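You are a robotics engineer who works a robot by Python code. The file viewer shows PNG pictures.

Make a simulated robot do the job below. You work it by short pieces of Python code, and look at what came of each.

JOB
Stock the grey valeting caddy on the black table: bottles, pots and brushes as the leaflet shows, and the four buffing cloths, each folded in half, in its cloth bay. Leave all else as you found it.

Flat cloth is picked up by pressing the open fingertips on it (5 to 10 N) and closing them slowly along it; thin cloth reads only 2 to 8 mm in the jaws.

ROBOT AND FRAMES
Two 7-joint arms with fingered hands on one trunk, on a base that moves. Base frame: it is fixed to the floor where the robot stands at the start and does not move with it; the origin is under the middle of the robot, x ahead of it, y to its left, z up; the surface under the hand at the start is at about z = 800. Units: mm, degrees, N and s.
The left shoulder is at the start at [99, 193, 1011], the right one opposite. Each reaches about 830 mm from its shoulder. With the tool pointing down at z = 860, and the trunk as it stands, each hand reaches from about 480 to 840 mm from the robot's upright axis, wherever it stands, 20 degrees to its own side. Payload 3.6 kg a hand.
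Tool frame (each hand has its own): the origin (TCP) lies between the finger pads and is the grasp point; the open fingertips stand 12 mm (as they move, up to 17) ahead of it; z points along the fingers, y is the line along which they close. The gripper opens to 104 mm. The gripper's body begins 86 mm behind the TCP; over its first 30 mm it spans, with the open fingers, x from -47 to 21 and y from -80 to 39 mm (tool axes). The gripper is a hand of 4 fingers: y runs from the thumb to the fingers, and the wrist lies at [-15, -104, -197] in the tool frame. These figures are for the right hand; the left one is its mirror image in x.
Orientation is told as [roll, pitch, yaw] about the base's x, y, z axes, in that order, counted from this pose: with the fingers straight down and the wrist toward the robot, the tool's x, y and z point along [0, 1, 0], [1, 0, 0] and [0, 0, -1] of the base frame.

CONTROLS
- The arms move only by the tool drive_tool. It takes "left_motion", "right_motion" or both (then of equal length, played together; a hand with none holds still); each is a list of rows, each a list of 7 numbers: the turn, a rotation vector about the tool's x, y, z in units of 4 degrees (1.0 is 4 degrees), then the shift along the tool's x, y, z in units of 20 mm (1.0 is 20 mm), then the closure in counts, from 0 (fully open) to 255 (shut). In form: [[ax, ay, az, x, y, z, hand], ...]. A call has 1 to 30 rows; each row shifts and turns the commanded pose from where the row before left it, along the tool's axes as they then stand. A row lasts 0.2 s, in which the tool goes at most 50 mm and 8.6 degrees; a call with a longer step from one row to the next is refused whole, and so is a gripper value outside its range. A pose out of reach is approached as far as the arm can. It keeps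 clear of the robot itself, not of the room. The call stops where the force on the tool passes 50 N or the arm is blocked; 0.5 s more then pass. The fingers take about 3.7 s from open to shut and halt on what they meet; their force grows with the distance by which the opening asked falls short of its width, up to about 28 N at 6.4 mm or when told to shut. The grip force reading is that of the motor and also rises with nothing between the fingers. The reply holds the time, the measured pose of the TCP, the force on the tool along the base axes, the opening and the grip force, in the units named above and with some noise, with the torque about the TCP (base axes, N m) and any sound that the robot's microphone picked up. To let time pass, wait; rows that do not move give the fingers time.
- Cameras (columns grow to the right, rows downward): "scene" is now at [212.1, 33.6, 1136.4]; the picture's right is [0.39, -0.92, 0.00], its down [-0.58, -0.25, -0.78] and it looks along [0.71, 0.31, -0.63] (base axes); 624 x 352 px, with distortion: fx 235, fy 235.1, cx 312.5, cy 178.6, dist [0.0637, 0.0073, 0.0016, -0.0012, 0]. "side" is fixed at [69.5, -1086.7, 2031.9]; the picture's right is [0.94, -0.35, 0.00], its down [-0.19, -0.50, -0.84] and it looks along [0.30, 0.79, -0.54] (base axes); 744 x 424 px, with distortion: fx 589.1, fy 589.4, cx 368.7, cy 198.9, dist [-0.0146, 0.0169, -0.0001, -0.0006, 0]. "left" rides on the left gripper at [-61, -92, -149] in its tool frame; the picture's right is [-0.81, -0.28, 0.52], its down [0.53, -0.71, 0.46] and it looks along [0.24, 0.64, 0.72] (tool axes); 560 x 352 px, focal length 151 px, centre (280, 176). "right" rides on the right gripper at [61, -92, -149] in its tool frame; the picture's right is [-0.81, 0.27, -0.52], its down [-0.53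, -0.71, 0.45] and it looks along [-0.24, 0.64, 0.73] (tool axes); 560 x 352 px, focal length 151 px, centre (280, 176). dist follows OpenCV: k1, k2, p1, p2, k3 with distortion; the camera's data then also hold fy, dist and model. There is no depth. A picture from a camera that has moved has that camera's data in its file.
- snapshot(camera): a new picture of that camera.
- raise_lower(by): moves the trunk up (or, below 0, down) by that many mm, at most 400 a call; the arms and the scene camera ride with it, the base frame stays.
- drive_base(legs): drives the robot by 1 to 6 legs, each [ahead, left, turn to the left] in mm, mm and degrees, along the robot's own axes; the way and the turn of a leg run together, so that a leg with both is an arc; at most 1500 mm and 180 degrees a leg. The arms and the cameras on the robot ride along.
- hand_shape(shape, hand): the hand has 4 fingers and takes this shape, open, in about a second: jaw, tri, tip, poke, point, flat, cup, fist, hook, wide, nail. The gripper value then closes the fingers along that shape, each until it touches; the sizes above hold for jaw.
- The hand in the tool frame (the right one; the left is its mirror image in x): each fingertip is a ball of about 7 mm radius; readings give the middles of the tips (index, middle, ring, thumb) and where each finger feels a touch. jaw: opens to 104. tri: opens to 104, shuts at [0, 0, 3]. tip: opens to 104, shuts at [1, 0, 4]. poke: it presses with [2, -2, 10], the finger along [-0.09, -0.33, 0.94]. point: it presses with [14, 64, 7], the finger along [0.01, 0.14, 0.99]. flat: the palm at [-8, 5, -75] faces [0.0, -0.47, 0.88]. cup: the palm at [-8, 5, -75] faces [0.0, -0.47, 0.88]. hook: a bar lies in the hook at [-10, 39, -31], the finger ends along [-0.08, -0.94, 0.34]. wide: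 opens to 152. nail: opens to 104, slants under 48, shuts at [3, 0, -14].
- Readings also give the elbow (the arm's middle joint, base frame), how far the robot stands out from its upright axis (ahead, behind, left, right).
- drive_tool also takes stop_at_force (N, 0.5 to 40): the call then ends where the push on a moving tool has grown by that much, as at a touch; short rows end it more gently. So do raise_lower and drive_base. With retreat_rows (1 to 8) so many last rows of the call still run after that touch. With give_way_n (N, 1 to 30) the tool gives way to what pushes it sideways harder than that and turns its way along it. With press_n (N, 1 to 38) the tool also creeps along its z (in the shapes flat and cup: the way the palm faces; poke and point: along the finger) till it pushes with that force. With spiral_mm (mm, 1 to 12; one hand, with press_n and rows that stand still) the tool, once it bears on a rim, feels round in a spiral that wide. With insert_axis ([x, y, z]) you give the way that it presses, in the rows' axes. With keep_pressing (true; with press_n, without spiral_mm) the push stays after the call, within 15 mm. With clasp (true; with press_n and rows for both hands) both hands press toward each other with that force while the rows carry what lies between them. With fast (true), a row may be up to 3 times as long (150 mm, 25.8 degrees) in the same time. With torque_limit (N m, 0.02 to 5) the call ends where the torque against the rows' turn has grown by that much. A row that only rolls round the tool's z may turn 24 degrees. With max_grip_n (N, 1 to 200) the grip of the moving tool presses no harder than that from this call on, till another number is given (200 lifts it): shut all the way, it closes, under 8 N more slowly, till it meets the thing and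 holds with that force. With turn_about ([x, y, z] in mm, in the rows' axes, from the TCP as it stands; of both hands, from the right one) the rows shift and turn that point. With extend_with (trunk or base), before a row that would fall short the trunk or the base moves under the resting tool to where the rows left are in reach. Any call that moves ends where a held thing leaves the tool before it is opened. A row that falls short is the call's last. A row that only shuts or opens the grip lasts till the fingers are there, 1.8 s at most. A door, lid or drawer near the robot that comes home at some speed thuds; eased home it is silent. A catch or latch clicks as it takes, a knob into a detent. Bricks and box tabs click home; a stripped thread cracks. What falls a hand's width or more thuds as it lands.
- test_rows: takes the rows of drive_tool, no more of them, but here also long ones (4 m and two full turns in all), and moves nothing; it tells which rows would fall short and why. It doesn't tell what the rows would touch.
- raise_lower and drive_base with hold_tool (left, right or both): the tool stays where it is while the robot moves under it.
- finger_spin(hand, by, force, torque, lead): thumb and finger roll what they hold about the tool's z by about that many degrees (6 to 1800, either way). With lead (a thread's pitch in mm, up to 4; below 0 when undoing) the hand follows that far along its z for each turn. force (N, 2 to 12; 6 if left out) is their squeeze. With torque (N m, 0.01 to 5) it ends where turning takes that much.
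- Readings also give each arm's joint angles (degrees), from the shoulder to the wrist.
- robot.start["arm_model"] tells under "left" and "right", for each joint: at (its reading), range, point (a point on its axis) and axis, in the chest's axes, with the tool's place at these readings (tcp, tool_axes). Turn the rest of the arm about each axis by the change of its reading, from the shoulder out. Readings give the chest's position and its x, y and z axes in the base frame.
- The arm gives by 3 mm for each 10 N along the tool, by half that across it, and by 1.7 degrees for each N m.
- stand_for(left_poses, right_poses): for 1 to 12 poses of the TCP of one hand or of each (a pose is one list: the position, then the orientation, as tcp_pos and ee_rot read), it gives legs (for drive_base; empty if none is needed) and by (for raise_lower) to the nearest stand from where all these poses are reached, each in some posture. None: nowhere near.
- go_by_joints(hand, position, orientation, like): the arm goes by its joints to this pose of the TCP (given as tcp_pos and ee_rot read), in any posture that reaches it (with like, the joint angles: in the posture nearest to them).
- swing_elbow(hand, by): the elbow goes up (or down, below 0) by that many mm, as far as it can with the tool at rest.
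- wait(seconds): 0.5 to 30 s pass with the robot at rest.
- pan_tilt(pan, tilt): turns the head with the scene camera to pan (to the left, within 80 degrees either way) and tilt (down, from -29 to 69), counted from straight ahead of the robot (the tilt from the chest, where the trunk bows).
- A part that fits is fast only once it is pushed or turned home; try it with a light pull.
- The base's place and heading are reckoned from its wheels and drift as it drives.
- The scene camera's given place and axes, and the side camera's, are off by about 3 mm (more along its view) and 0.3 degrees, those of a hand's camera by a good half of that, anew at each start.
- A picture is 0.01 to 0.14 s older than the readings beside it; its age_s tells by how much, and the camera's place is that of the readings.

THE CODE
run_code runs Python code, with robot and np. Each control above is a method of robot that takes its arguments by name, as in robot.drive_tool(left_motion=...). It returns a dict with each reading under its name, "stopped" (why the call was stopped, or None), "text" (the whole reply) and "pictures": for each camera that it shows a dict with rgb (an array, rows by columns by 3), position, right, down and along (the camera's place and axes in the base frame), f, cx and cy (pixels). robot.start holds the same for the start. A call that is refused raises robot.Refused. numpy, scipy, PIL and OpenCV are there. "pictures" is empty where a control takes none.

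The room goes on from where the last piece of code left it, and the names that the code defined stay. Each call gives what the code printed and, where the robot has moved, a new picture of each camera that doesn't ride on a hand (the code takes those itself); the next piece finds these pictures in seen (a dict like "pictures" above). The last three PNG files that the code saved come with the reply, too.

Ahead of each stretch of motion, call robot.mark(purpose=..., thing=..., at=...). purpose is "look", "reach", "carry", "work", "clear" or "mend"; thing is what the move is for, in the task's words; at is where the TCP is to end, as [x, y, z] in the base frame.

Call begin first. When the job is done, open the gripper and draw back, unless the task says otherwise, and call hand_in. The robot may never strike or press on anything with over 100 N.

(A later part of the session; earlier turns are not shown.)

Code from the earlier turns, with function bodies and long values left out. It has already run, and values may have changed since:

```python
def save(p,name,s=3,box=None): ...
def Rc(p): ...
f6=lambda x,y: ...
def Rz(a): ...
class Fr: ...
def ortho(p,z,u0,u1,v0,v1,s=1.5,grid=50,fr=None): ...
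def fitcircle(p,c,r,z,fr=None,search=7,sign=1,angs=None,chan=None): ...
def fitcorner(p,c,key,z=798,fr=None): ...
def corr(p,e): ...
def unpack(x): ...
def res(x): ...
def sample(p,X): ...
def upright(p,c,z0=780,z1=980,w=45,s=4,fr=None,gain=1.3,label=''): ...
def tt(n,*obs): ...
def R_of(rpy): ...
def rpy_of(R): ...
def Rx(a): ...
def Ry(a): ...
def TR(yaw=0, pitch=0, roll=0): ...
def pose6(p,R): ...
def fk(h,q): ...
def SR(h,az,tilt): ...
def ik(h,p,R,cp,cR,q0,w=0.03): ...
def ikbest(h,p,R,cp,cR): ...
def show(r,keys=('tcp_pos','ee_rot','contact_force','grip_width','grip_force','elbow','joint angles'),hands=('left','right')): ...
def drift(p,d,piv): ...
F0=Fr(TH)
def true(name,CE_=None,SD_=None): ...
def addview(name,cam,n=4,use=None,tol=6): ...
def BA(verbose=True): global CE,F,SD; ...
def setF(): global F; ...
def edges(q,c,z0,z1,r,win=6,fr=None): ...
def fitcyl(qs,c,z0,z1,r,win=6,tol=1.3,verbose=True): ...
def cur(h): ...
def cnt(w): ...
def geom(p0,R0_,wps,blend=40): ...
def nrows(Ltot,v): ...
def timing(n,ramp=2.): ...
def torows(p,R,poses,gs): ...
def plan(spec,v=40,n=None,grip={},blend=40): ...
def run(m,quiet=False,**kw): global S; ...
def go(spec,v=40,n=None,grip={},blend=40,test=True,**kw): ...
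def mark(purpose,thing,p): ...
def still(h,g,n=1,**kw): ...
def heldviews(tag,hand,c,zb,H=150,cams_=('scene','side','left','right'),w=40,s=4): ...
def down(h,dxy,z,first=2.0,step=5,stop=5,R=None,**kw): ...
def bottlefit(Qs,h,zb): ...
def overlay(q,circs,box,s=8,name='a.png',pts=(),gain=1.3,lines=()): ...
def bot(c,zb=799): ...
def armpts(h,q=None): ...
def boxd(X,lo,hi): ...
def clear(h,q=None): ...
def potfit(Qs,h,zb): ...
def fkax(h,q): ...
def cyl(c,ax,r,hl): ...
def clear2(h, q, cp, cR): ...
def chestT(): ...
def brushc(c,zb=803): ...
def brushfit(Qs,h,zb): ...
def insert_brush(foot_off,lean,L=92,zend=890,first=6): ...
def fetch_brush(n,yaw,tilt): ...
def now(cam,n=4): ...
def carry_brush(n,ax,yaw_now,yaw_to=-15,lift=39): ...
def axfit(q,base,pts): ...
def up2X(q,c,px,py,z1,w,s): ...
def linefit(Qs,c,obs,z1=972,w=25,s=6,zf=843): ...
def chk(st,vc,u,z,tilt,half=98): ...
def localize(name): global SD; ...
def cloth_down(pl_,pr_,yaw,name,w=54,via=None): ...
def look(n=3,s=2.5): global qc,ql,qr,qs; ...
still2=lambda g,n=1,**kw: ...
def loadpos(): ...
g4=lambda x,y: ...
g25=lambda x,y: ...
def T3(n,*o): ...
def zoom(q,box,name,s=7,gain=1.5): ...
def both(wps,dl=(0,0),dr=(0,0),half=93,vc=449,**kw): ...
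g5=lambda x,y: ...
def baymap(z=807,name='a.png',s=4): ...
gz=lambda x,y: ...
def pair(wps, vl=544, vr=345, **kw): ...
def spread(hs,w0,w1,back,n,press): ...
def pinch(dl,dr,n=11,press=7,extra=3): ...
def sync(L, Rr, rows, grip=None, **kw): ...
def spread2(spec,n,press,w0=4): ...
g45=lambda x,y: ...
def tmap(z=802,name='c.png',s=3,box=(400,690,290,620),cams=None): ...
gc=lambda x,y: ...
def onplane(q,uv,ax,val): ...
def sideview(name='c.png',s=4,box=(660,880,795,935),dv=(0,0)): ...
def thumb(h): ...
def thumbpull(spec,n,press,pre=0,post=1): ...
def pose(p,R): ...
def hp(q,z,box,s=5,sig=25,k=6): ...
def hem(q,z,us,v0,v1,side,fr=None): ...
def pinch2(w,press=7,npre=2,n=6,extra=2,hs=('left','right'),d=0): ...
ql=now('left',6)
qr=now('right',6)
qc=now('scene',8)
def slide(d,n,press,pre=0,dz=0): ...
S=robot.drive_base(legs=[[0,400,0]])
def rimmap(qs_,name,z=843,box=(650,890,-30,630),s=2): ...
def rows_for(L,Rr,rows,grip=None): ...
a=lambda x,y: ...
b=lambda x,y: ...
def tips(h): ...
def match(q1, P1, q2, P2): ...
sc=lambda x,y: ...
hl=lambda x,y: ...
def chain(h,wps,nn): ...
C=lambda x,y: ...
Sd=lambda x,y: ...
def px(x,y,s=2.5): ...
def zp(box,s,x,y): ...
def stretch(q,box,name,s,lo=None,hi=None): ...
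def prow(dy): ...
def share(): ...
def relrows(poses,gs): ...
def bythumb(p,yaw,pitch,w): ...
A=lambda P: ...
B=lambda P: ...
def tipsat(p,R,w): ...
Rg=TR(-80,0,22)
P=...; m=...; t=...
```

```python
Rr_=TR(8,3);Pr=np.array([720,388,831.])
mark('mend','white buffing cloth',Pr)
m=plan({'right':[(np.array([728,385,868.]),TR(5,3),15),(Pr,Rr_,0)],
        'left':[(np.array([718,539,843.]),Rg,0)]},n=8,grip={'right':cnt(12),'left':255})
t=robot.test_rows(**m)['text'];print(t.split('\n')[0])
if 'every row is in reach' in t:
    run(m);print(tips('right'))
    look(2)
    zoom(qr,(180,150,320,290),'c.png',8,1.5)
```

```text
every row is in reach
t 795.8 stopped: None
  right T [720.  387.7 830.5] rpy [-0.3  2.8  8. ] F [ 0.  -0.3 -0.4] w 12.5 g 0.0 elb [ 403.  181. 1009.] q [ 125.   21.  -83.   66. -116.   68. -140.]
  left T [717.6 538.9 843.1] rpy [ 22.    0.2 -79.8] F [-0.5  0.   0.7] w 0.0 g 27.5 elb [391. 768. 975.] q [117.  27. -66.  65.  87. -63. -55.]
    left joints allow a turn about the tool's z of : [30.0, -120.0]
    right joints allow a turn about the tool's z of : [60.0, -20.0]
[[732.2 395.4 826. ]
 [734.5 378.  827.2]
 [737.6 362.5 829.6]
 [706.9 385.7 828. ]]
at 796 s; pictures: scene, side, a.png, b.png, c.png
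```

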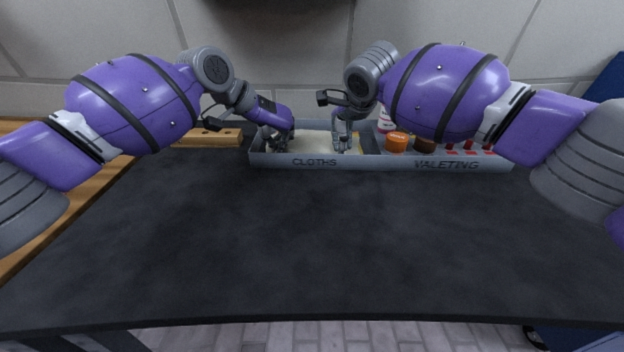

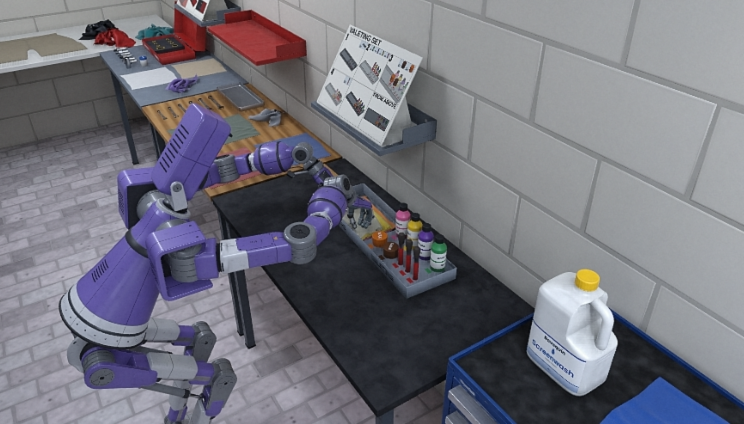

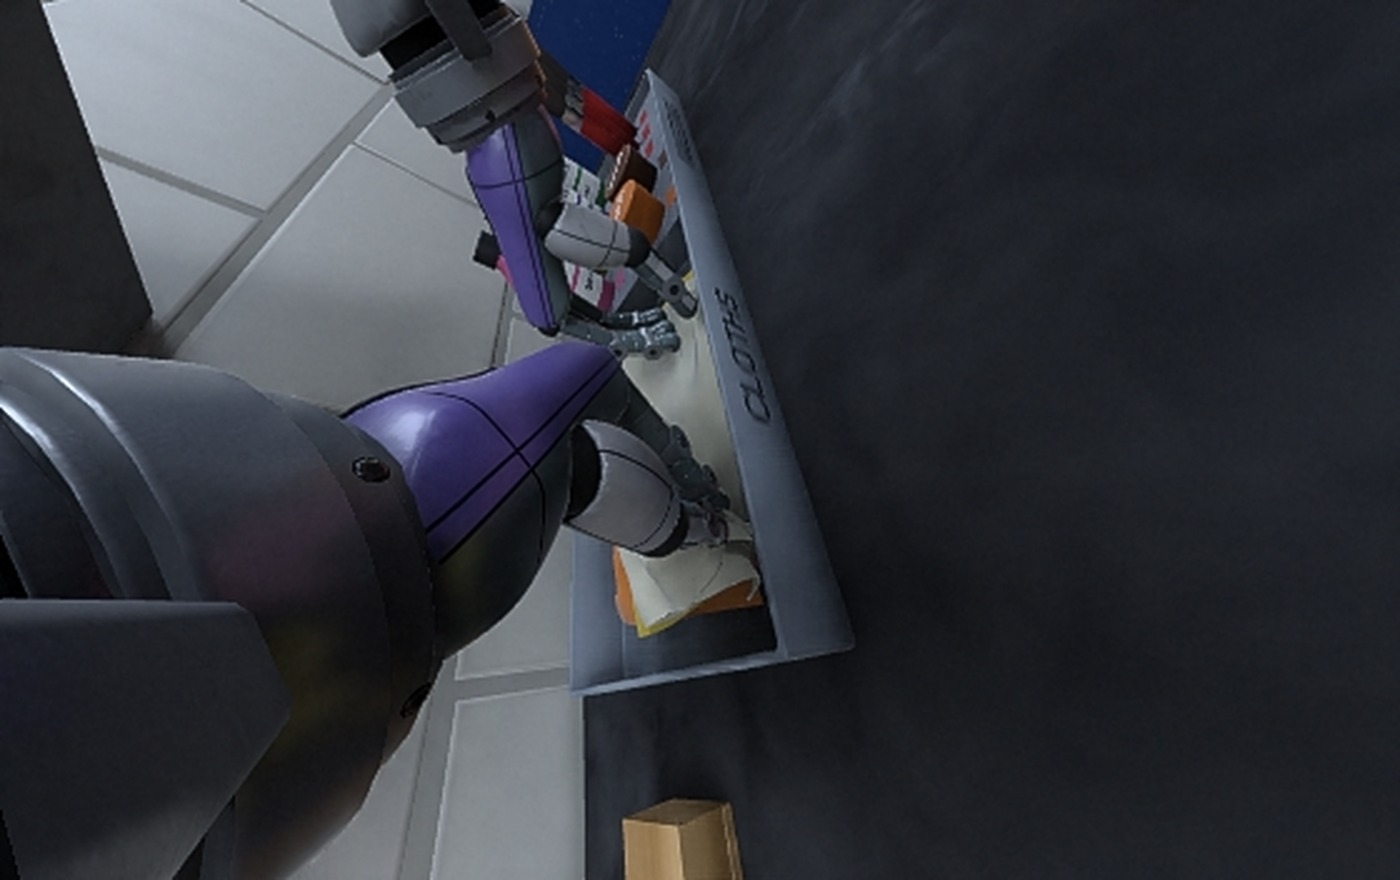

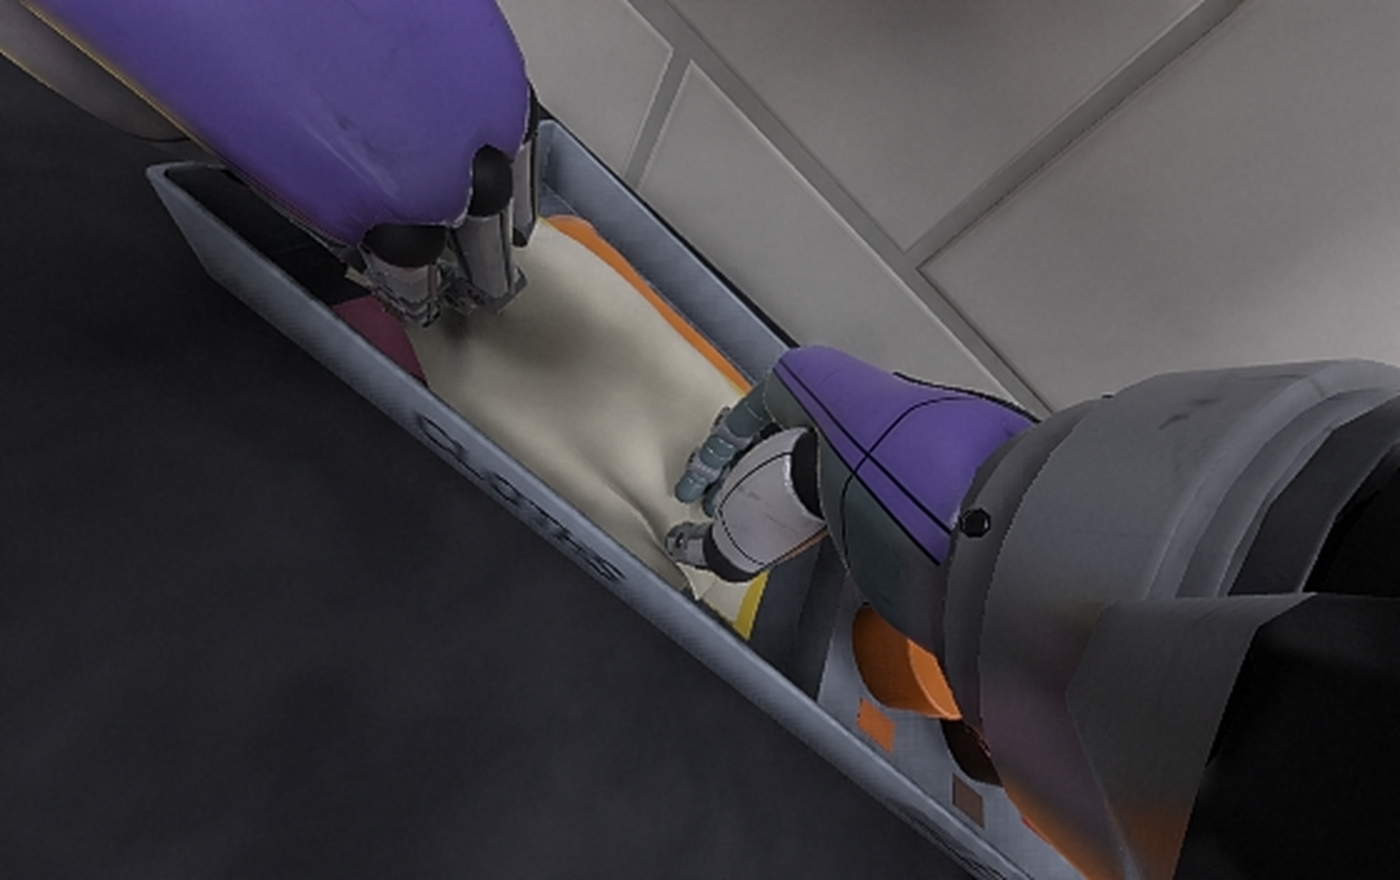

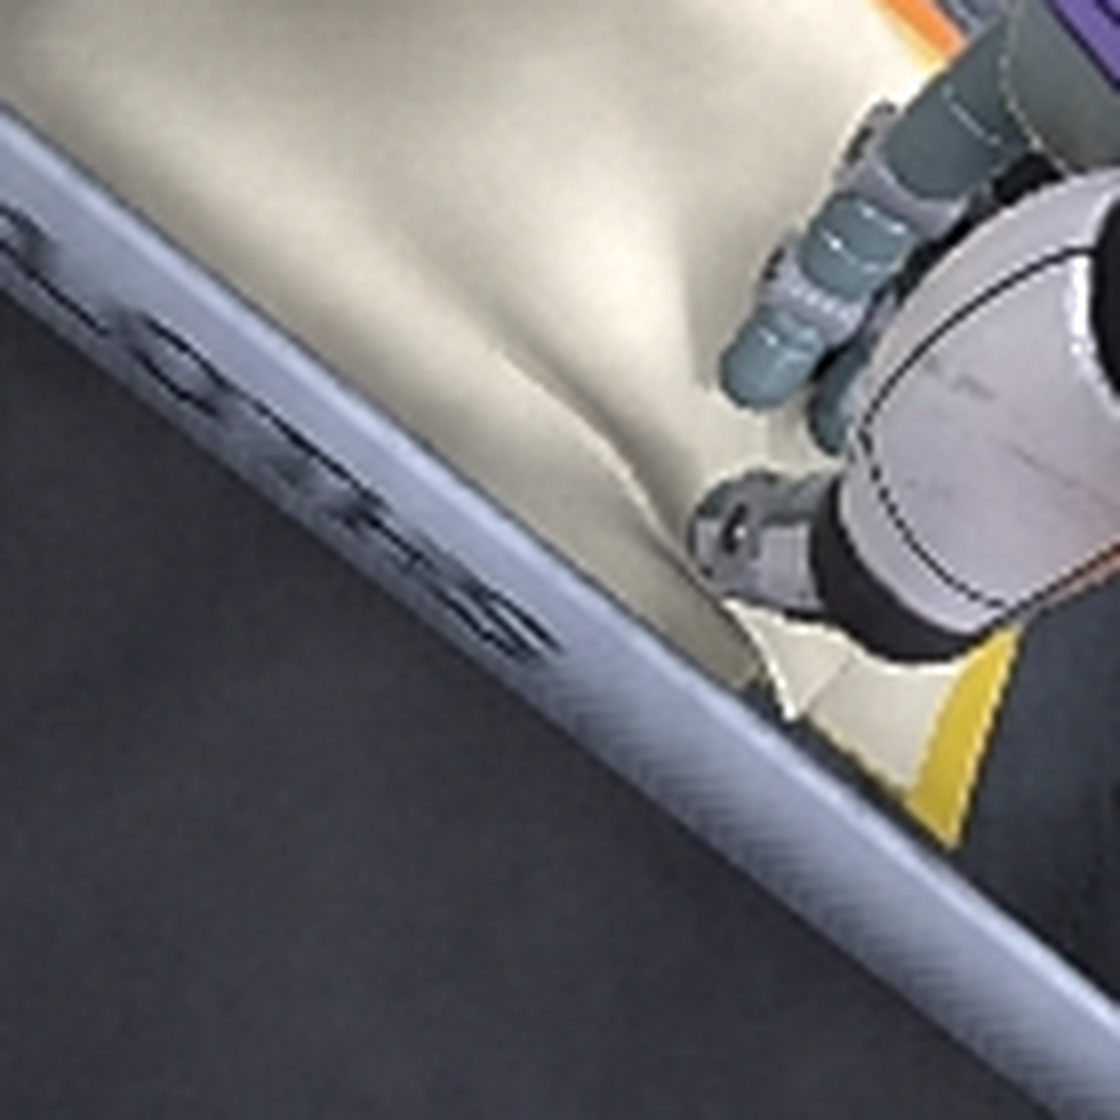

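```python
mark('mend','white buffing cloth',np.array([725,374,822.]))
m=plan({'right':[(np.array([722,388,829.]),Rr_,0)]},n=3,grip={'right':255});run(m,quiet=True)
p,R=cur('right')
d=R.T@np.array([3,-14,0.])/20/4;d[2]=0
rows=[[0,0,0,0,0,0,255]]*4+[[0,0,0,*d,255]]*4
run({'right_motion':rows},press_n=3)
print(S['text'][:400]);print(tips('right'))
look(2)
zoom(qr,(200,170,340,300),'c.png',8,1.5)
for nm,q in (('r',qr),): pass
```

```text
t 798.8 stopped: None
  right T [724.9 375.  822.2] rpy [0.3 3.2 8.1] F [-0.8  2.   2.9] w 0.0 g 27.9 elb [ 401.  176. 1004.] q [ 124.   22.  -82.   64. -115.   67. -143.]
    right joints allow a turn about the tool's z of : [60.0, -20.0]
time: 798.8
left_tcp_pos: [594.5, 670.0, 843.3]
left_ee_rot: [22.0, 0.2, -68.5]
left_contact_force: [-0.7, -0.6, 0.6]
left_wrist_torque: [0.05, -0.05, 0.05]
left_grip_width: 0.0
left_grip_force: 27.9
left_shape: jaw
left_fingertips: [[-7.0, 4.0, 4.9], [9.1, 3.1, 3.3], [27.9, -0.2, 1.1], [0.6, -7.3, 4.1]]
left_joint angles: [116.8, 26.9, -66.1, 65.1, 87.2, -63.3, -54.6]
left_elbow: [230.0, 830.0, 9
[[723.6 381.3 819.4]
 [729.3 362.7 818.4]
 [728.9 347.1 820.8]
 [727.9 373.5 819.9]]
at 800 s; pictures: scene, side, a.png, b.png, c.png
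```

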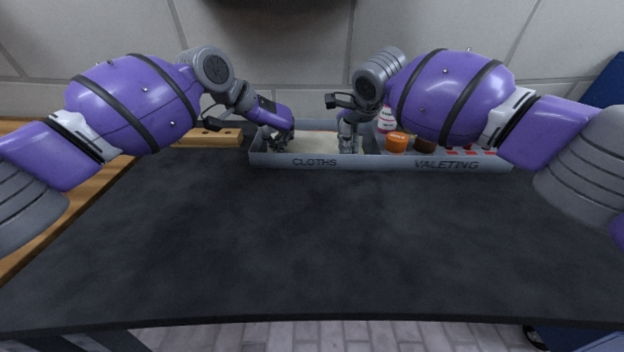

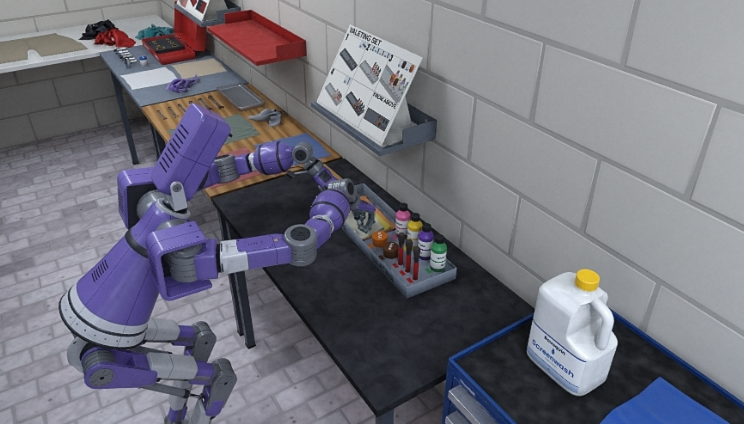

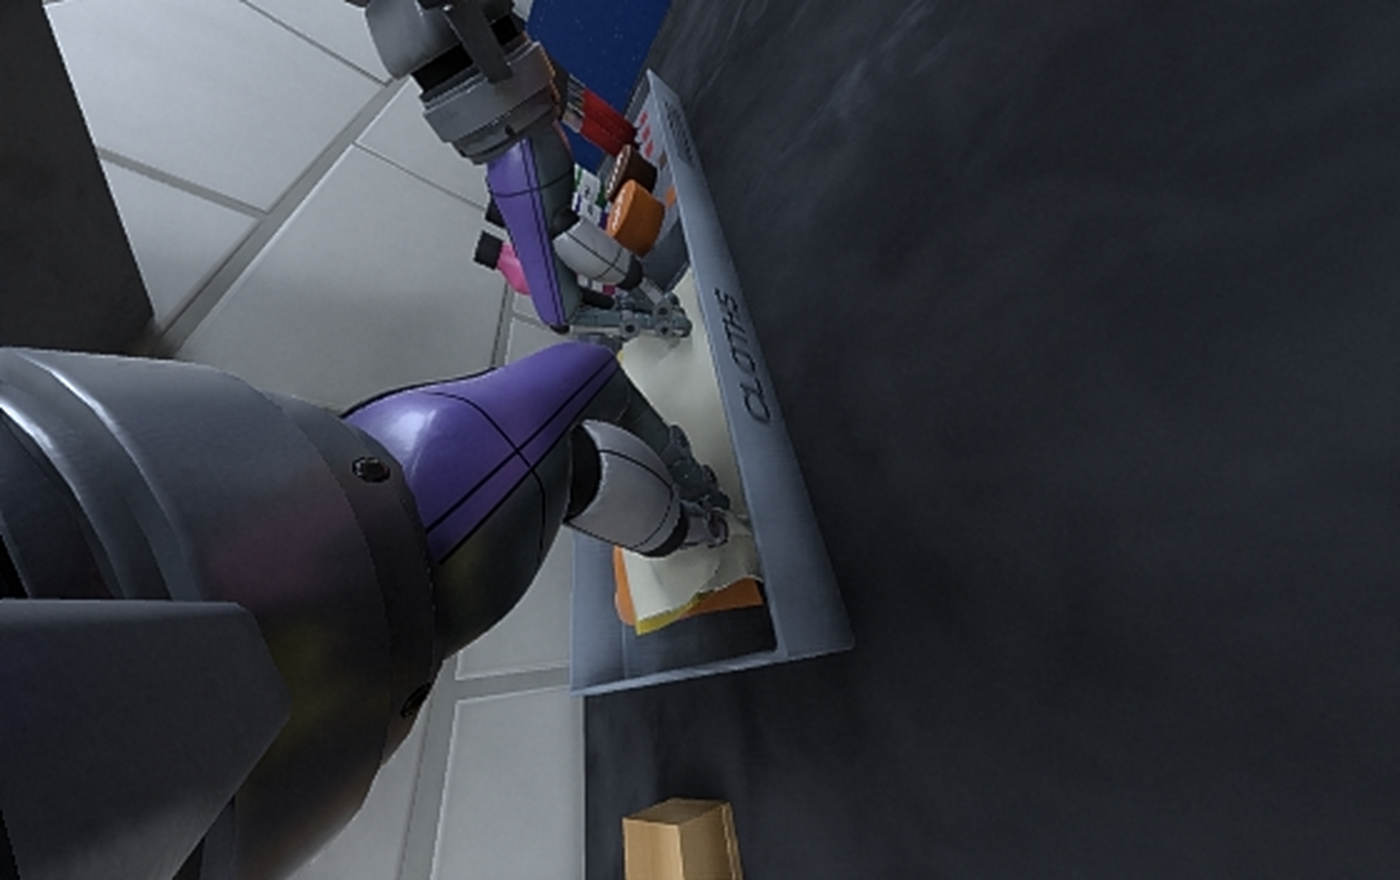

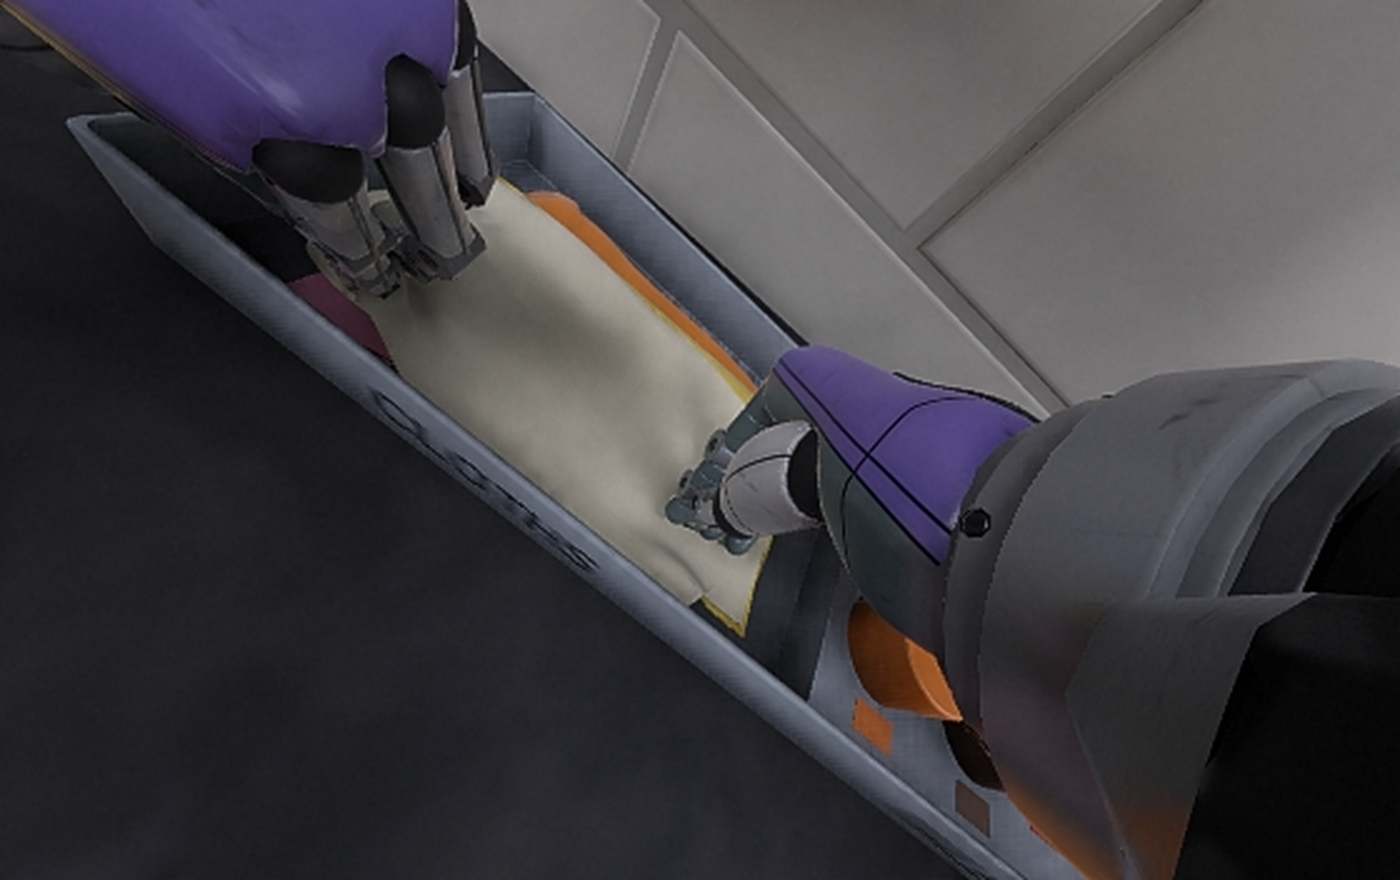

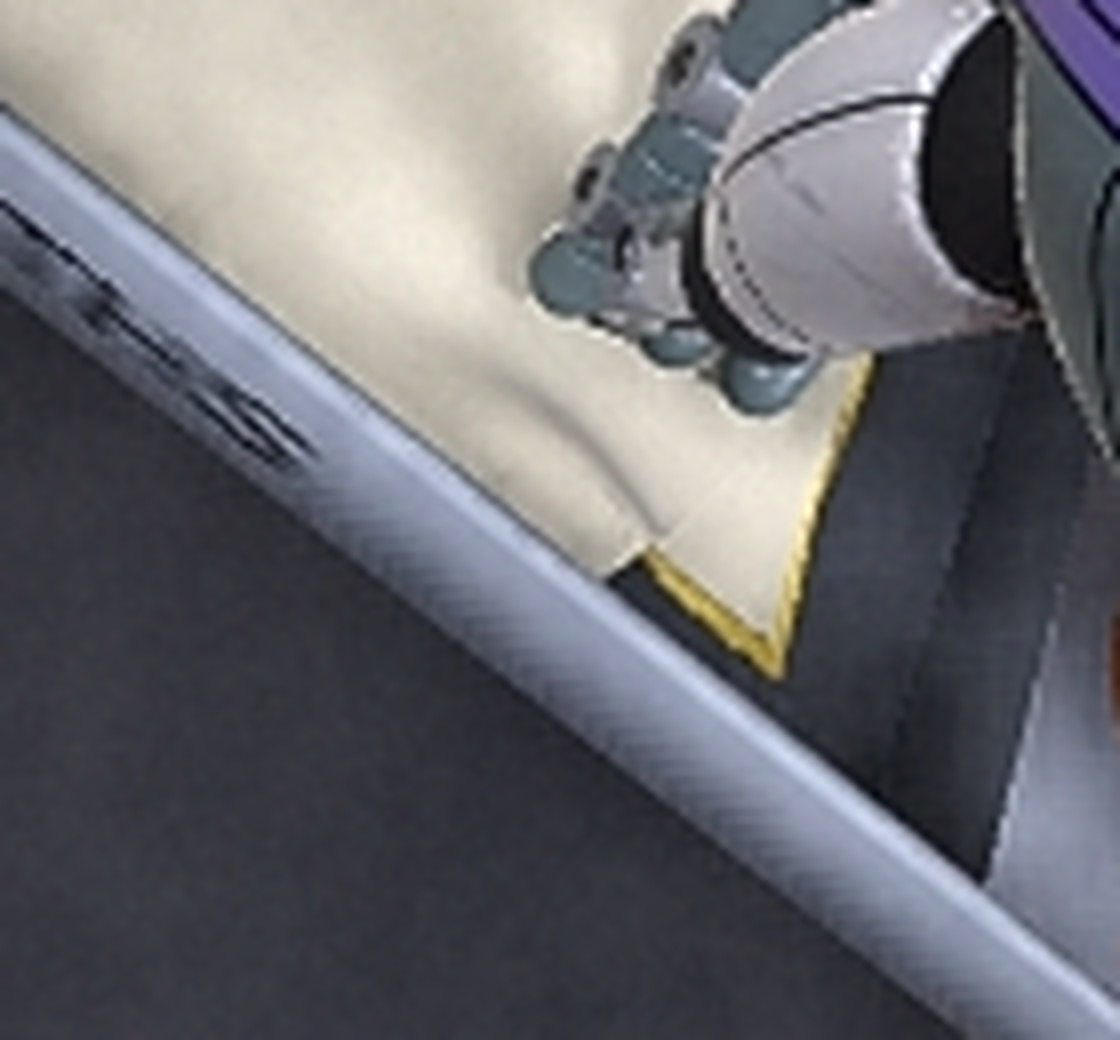

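```python
Z=lambda *p:zp((200,170),8,*p)
for nm,p,z in [('yellow corner',(778,680),808),('white low corner',(772,640),811),('top hem at ruck',(660,535),815),('top hem near',(610,578),808),('top hem far',(740,455),812),('yellow side',(870,360),810),('yellow near',(645,565),808)]:
    print(nm,onplane(qr,Z(*p),2,z).round(0))
baymap(812,'a.png')
```

```text
yellow corner [695. 317. 808.]
white low corner [699. 322. 811.]
top hem at ruck [700. 348. 815.]
top hem near [693. 349. 808.]
top hem far [719. 339. 812.]
yellow side [751. 322. 810.]
yellow near [697. 345. 808.]
at 800 s; pictures: a.png
```

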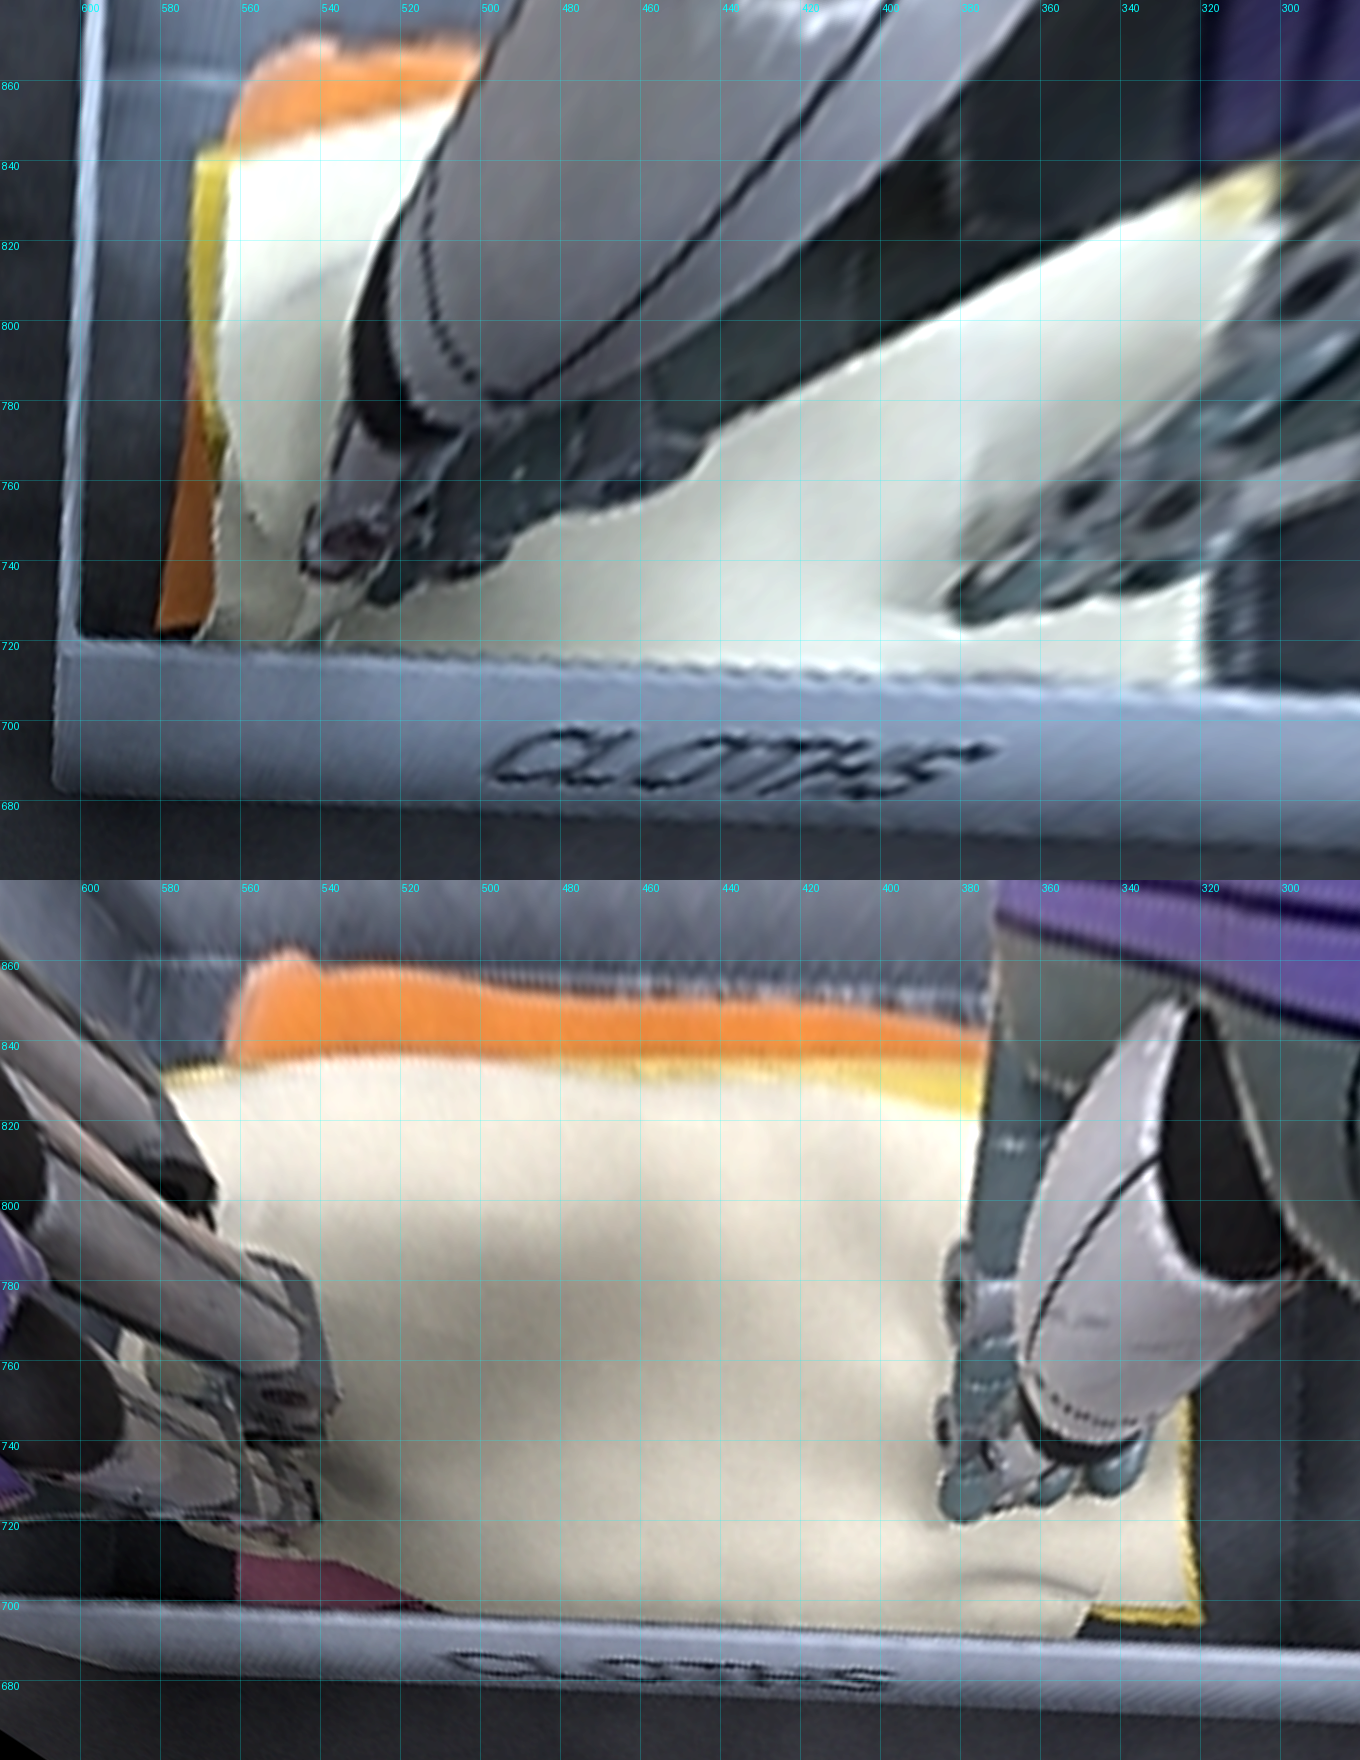

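```python
mark('mend','white buffing cloth',np.array([726,540,824.]))
run({'left_motion':[[0,0,0,0,0,0.2,255]]*3+[[0,0,0,0,0,0,255]]*3},press_n=4,keep_pressing=True)
print(tips('left'))
mark('mend','white buffing cloth',np.array([729,362,822.]))
p,R=cur('right')
d=R.T@np.array([4,-13,0.])/20/4;d[2]=0
run({'right_motion':[[0,0,0,*d,255]]*4},press_n=2)
show(S)
look(2)
zoom(qr,(200,170,340,300),'c.png',8,1.5)
baymap(812,'b.png')
```

```text
t 802.1 stopped: None
  left T [721.4 539.2 833.1] rpy [ 22.    0.2 -79.9] F [-0.9 -0.4  1.5] w 0.0 g 27.8 elb [393. 764. 970.] q [116.  26. -66.  64.  87. -62. -56.]
    left_mean force : [-0.9, -0.5, 1.63]
    left_still pressing with : 4
    right_mean force : [-1.02, 1.66, 3.14]
    left joints allow a turn about the tool's z of : [30.0, -130.0]
[[717.5 534.5 825.9]
 [731.5 537.9 833.4]
 [747.3 544.  842.5]
 [722.2 546.8 829.5]]
t 803.6 stopped: None
  right T [728.7 362.9 822.8] rpy [0.4 3.2 8.1] F [-0.9  2.6  3.5] w 0.0 g 28.1 elb [ 400.  171. 1004.] q [ 124.   23.  -82.   63. -114.   66. -145.]
    left_still pressing with : 4
    right joints allow a turn about the tool's z of : [60.0, -10.0]
t 803.6 stopped: None
  left T [723.  539.6 830.3] rpy [ 22.    0.1 -79.9] F [-1.  -1.6  0.9] w 0.0 g 28.1 elb [392. 762. 969.] q [116.  26. -66.  63.  87. -62. -57.]
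  right T [728.7 362.9 822.8] rpy [0.4 3.2 8.1] F [-0.9  2.6  3.5] w 0.0 g 28.1 elb [ 400.  171. 1004.] q [ 124.   23.  -82.   63. -114.   66. -145.]
    left_still pressing with : 4
    right joints allow a turn about the tool's z of : [60.0, -10.0]
at 805 s; pictures: scene, side, a.png, c.png, b.png
```

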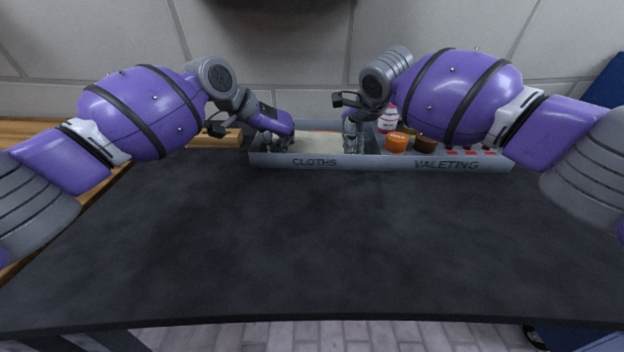

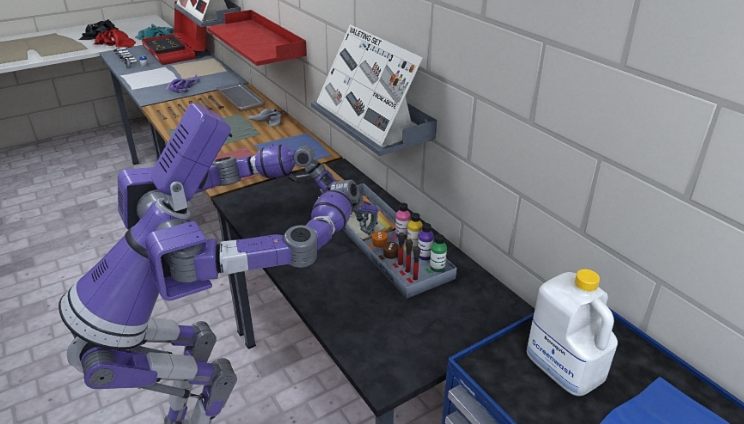

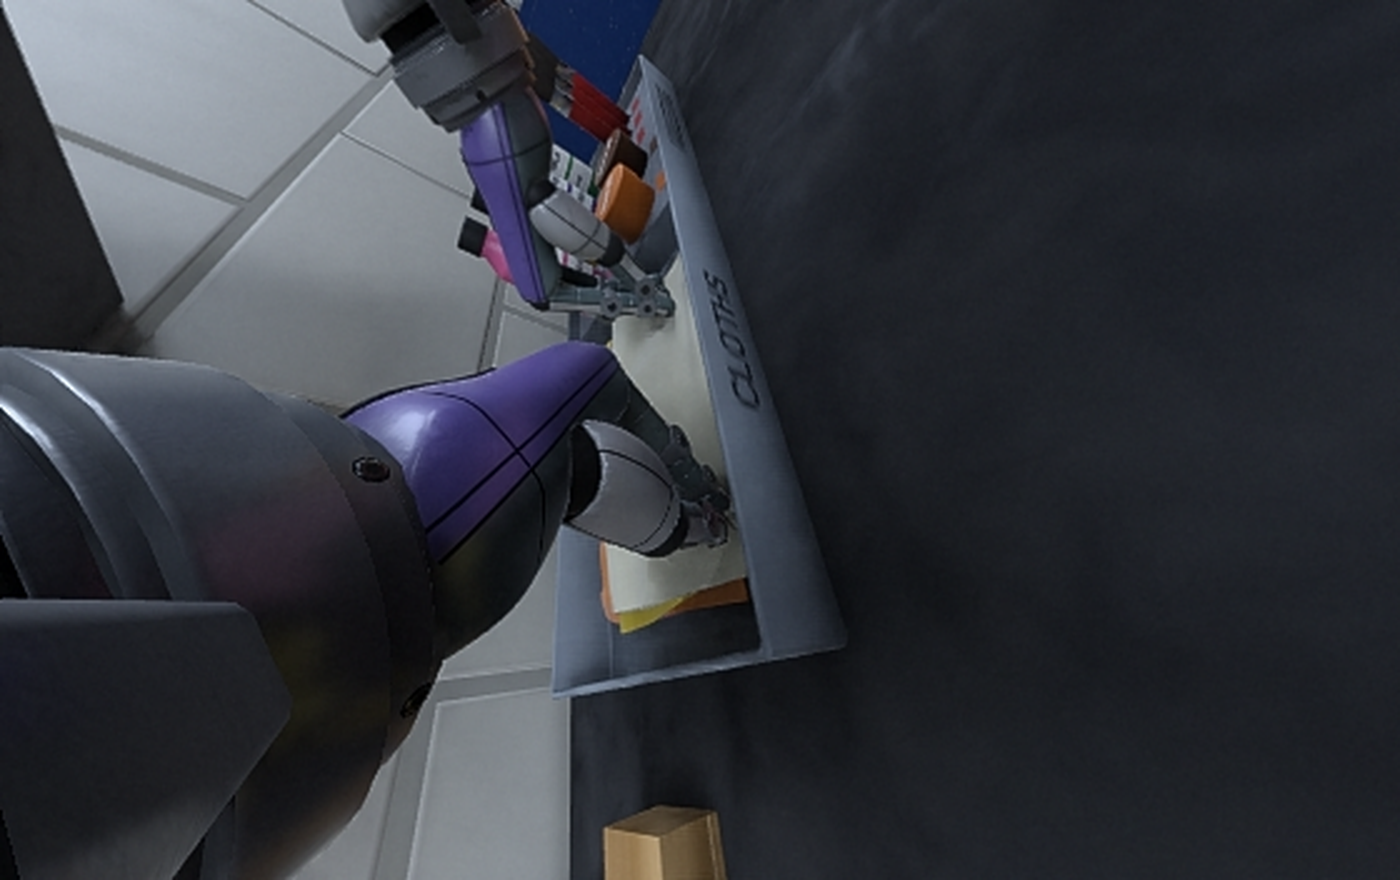

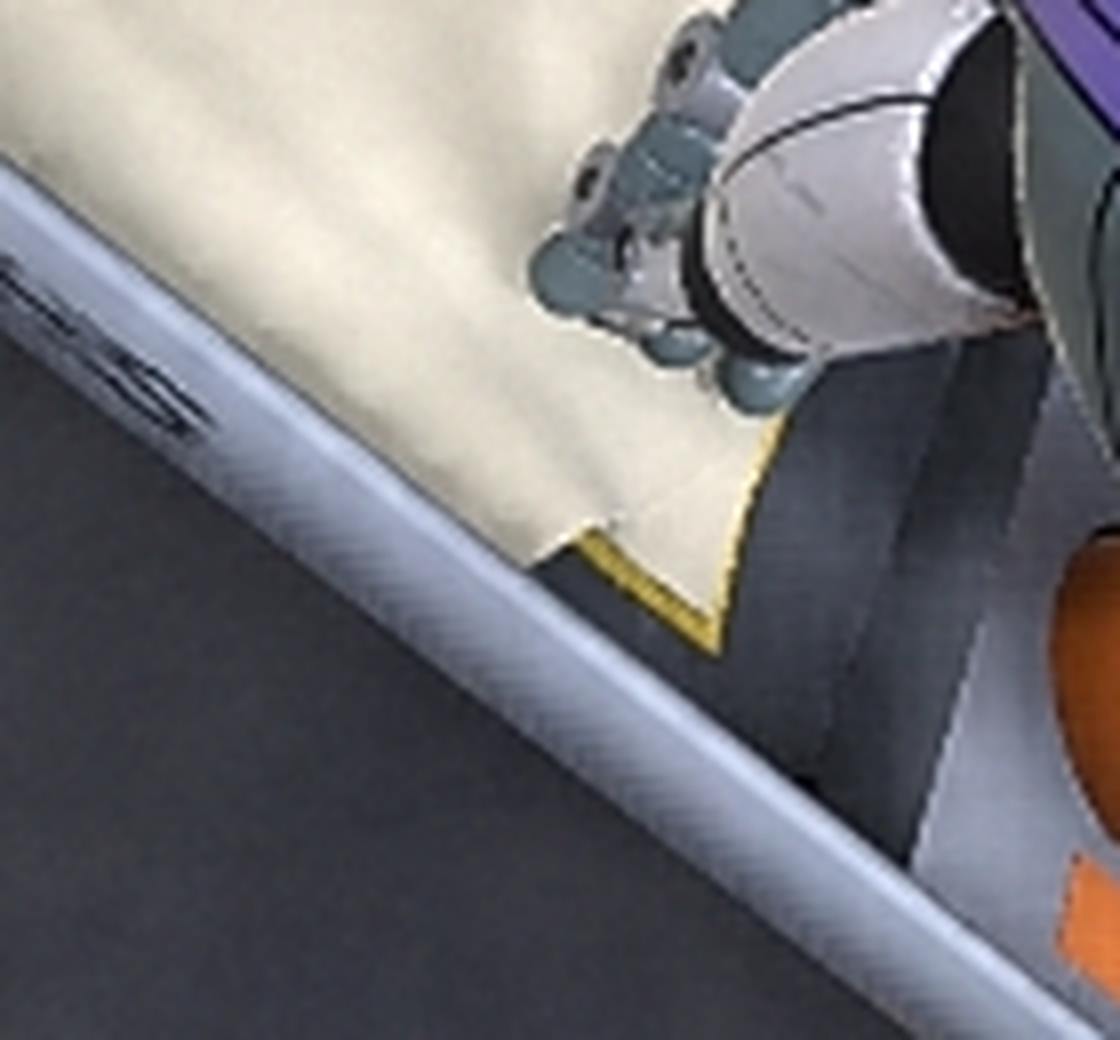

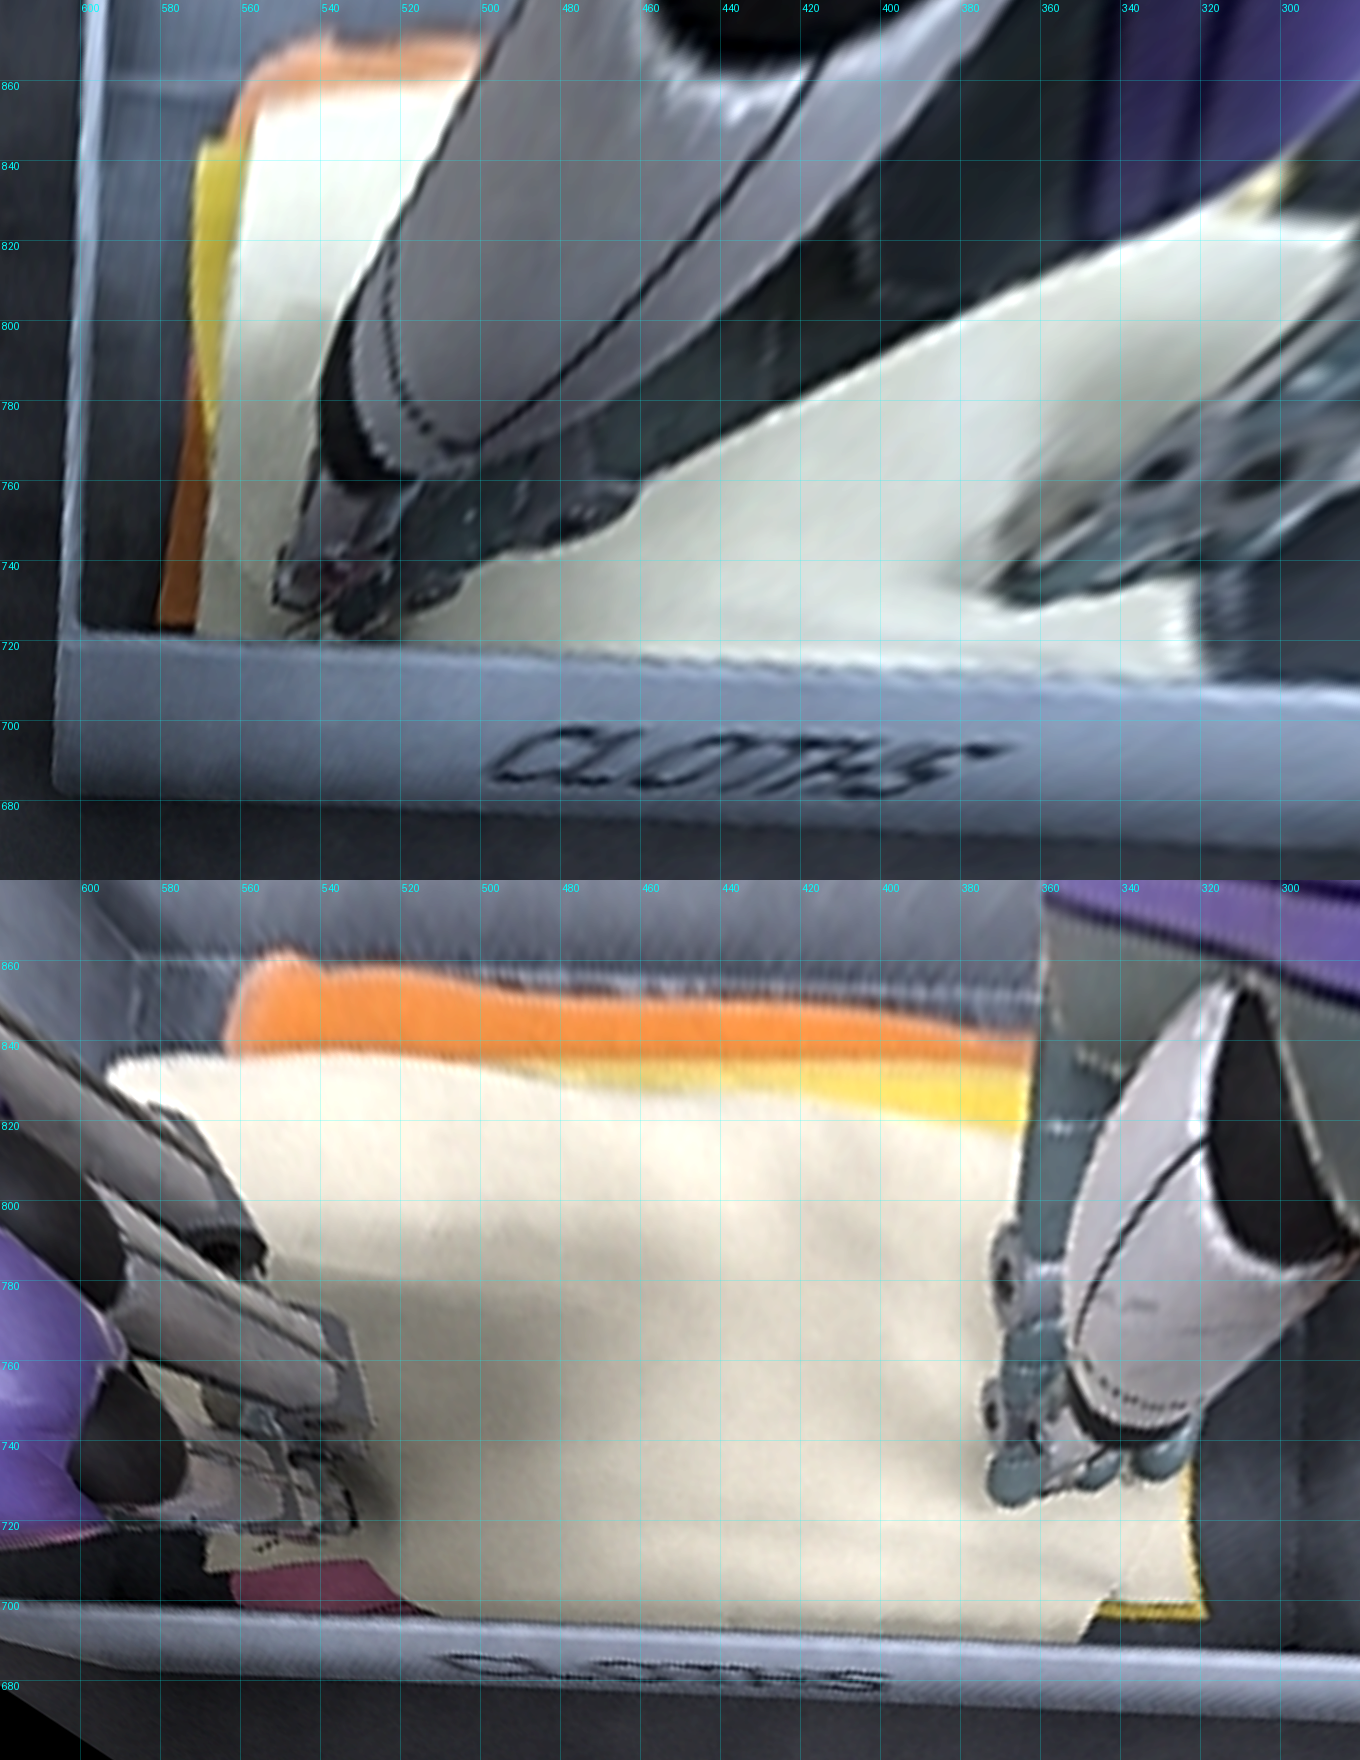

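```python
mark('mend','white buffing cloth',np.array([716,552,878.]))
m1=plan({'left':[(np.array([720,542,840.]),Rg,0)]},n=4,grip={'left':cnt(20)})
run(m1)
m2=plan({'left':[(np.array([717,545,860.]),Rg,8),(np.array([717,552,882.]),TR(-72,0,16),0)]},n=4)
print(robot.test_rows(**m2)['text'].split('\n')[0]);run(m2)
look(3)
zoom(ql,(250,170,350,280),'c.png',10,2.0)
```

```text
t 806.7 stopped: None
  left T [721.6 542.7 835. ] rpy [ 21.9  -0.3 -79.8] F [-0.8 -0.3  0.6] w 21.2 g 0.1 elb [391. 767. 970.] q [116.  27. -65.  63.  87. -63. -57.]
    left joints allow a turn about the tool's z of : [30.0, -140.0]
every row is in reach
t 808.6 stopped: None
  left T [717.1 551.4 882.4] rpy [ 16.2   0.  -72.1] F [-0.9 -0.2  0.6] w 20.9 g 0.0 elb [396. 761. 998.] q [121.  26. -64.  61.  87. -70. -46.]
    left joints allow a turn about the tool's z of : [30.0, -160.0]
at 811 s; pictures: scene, side, a.png, b.png, c.png
```

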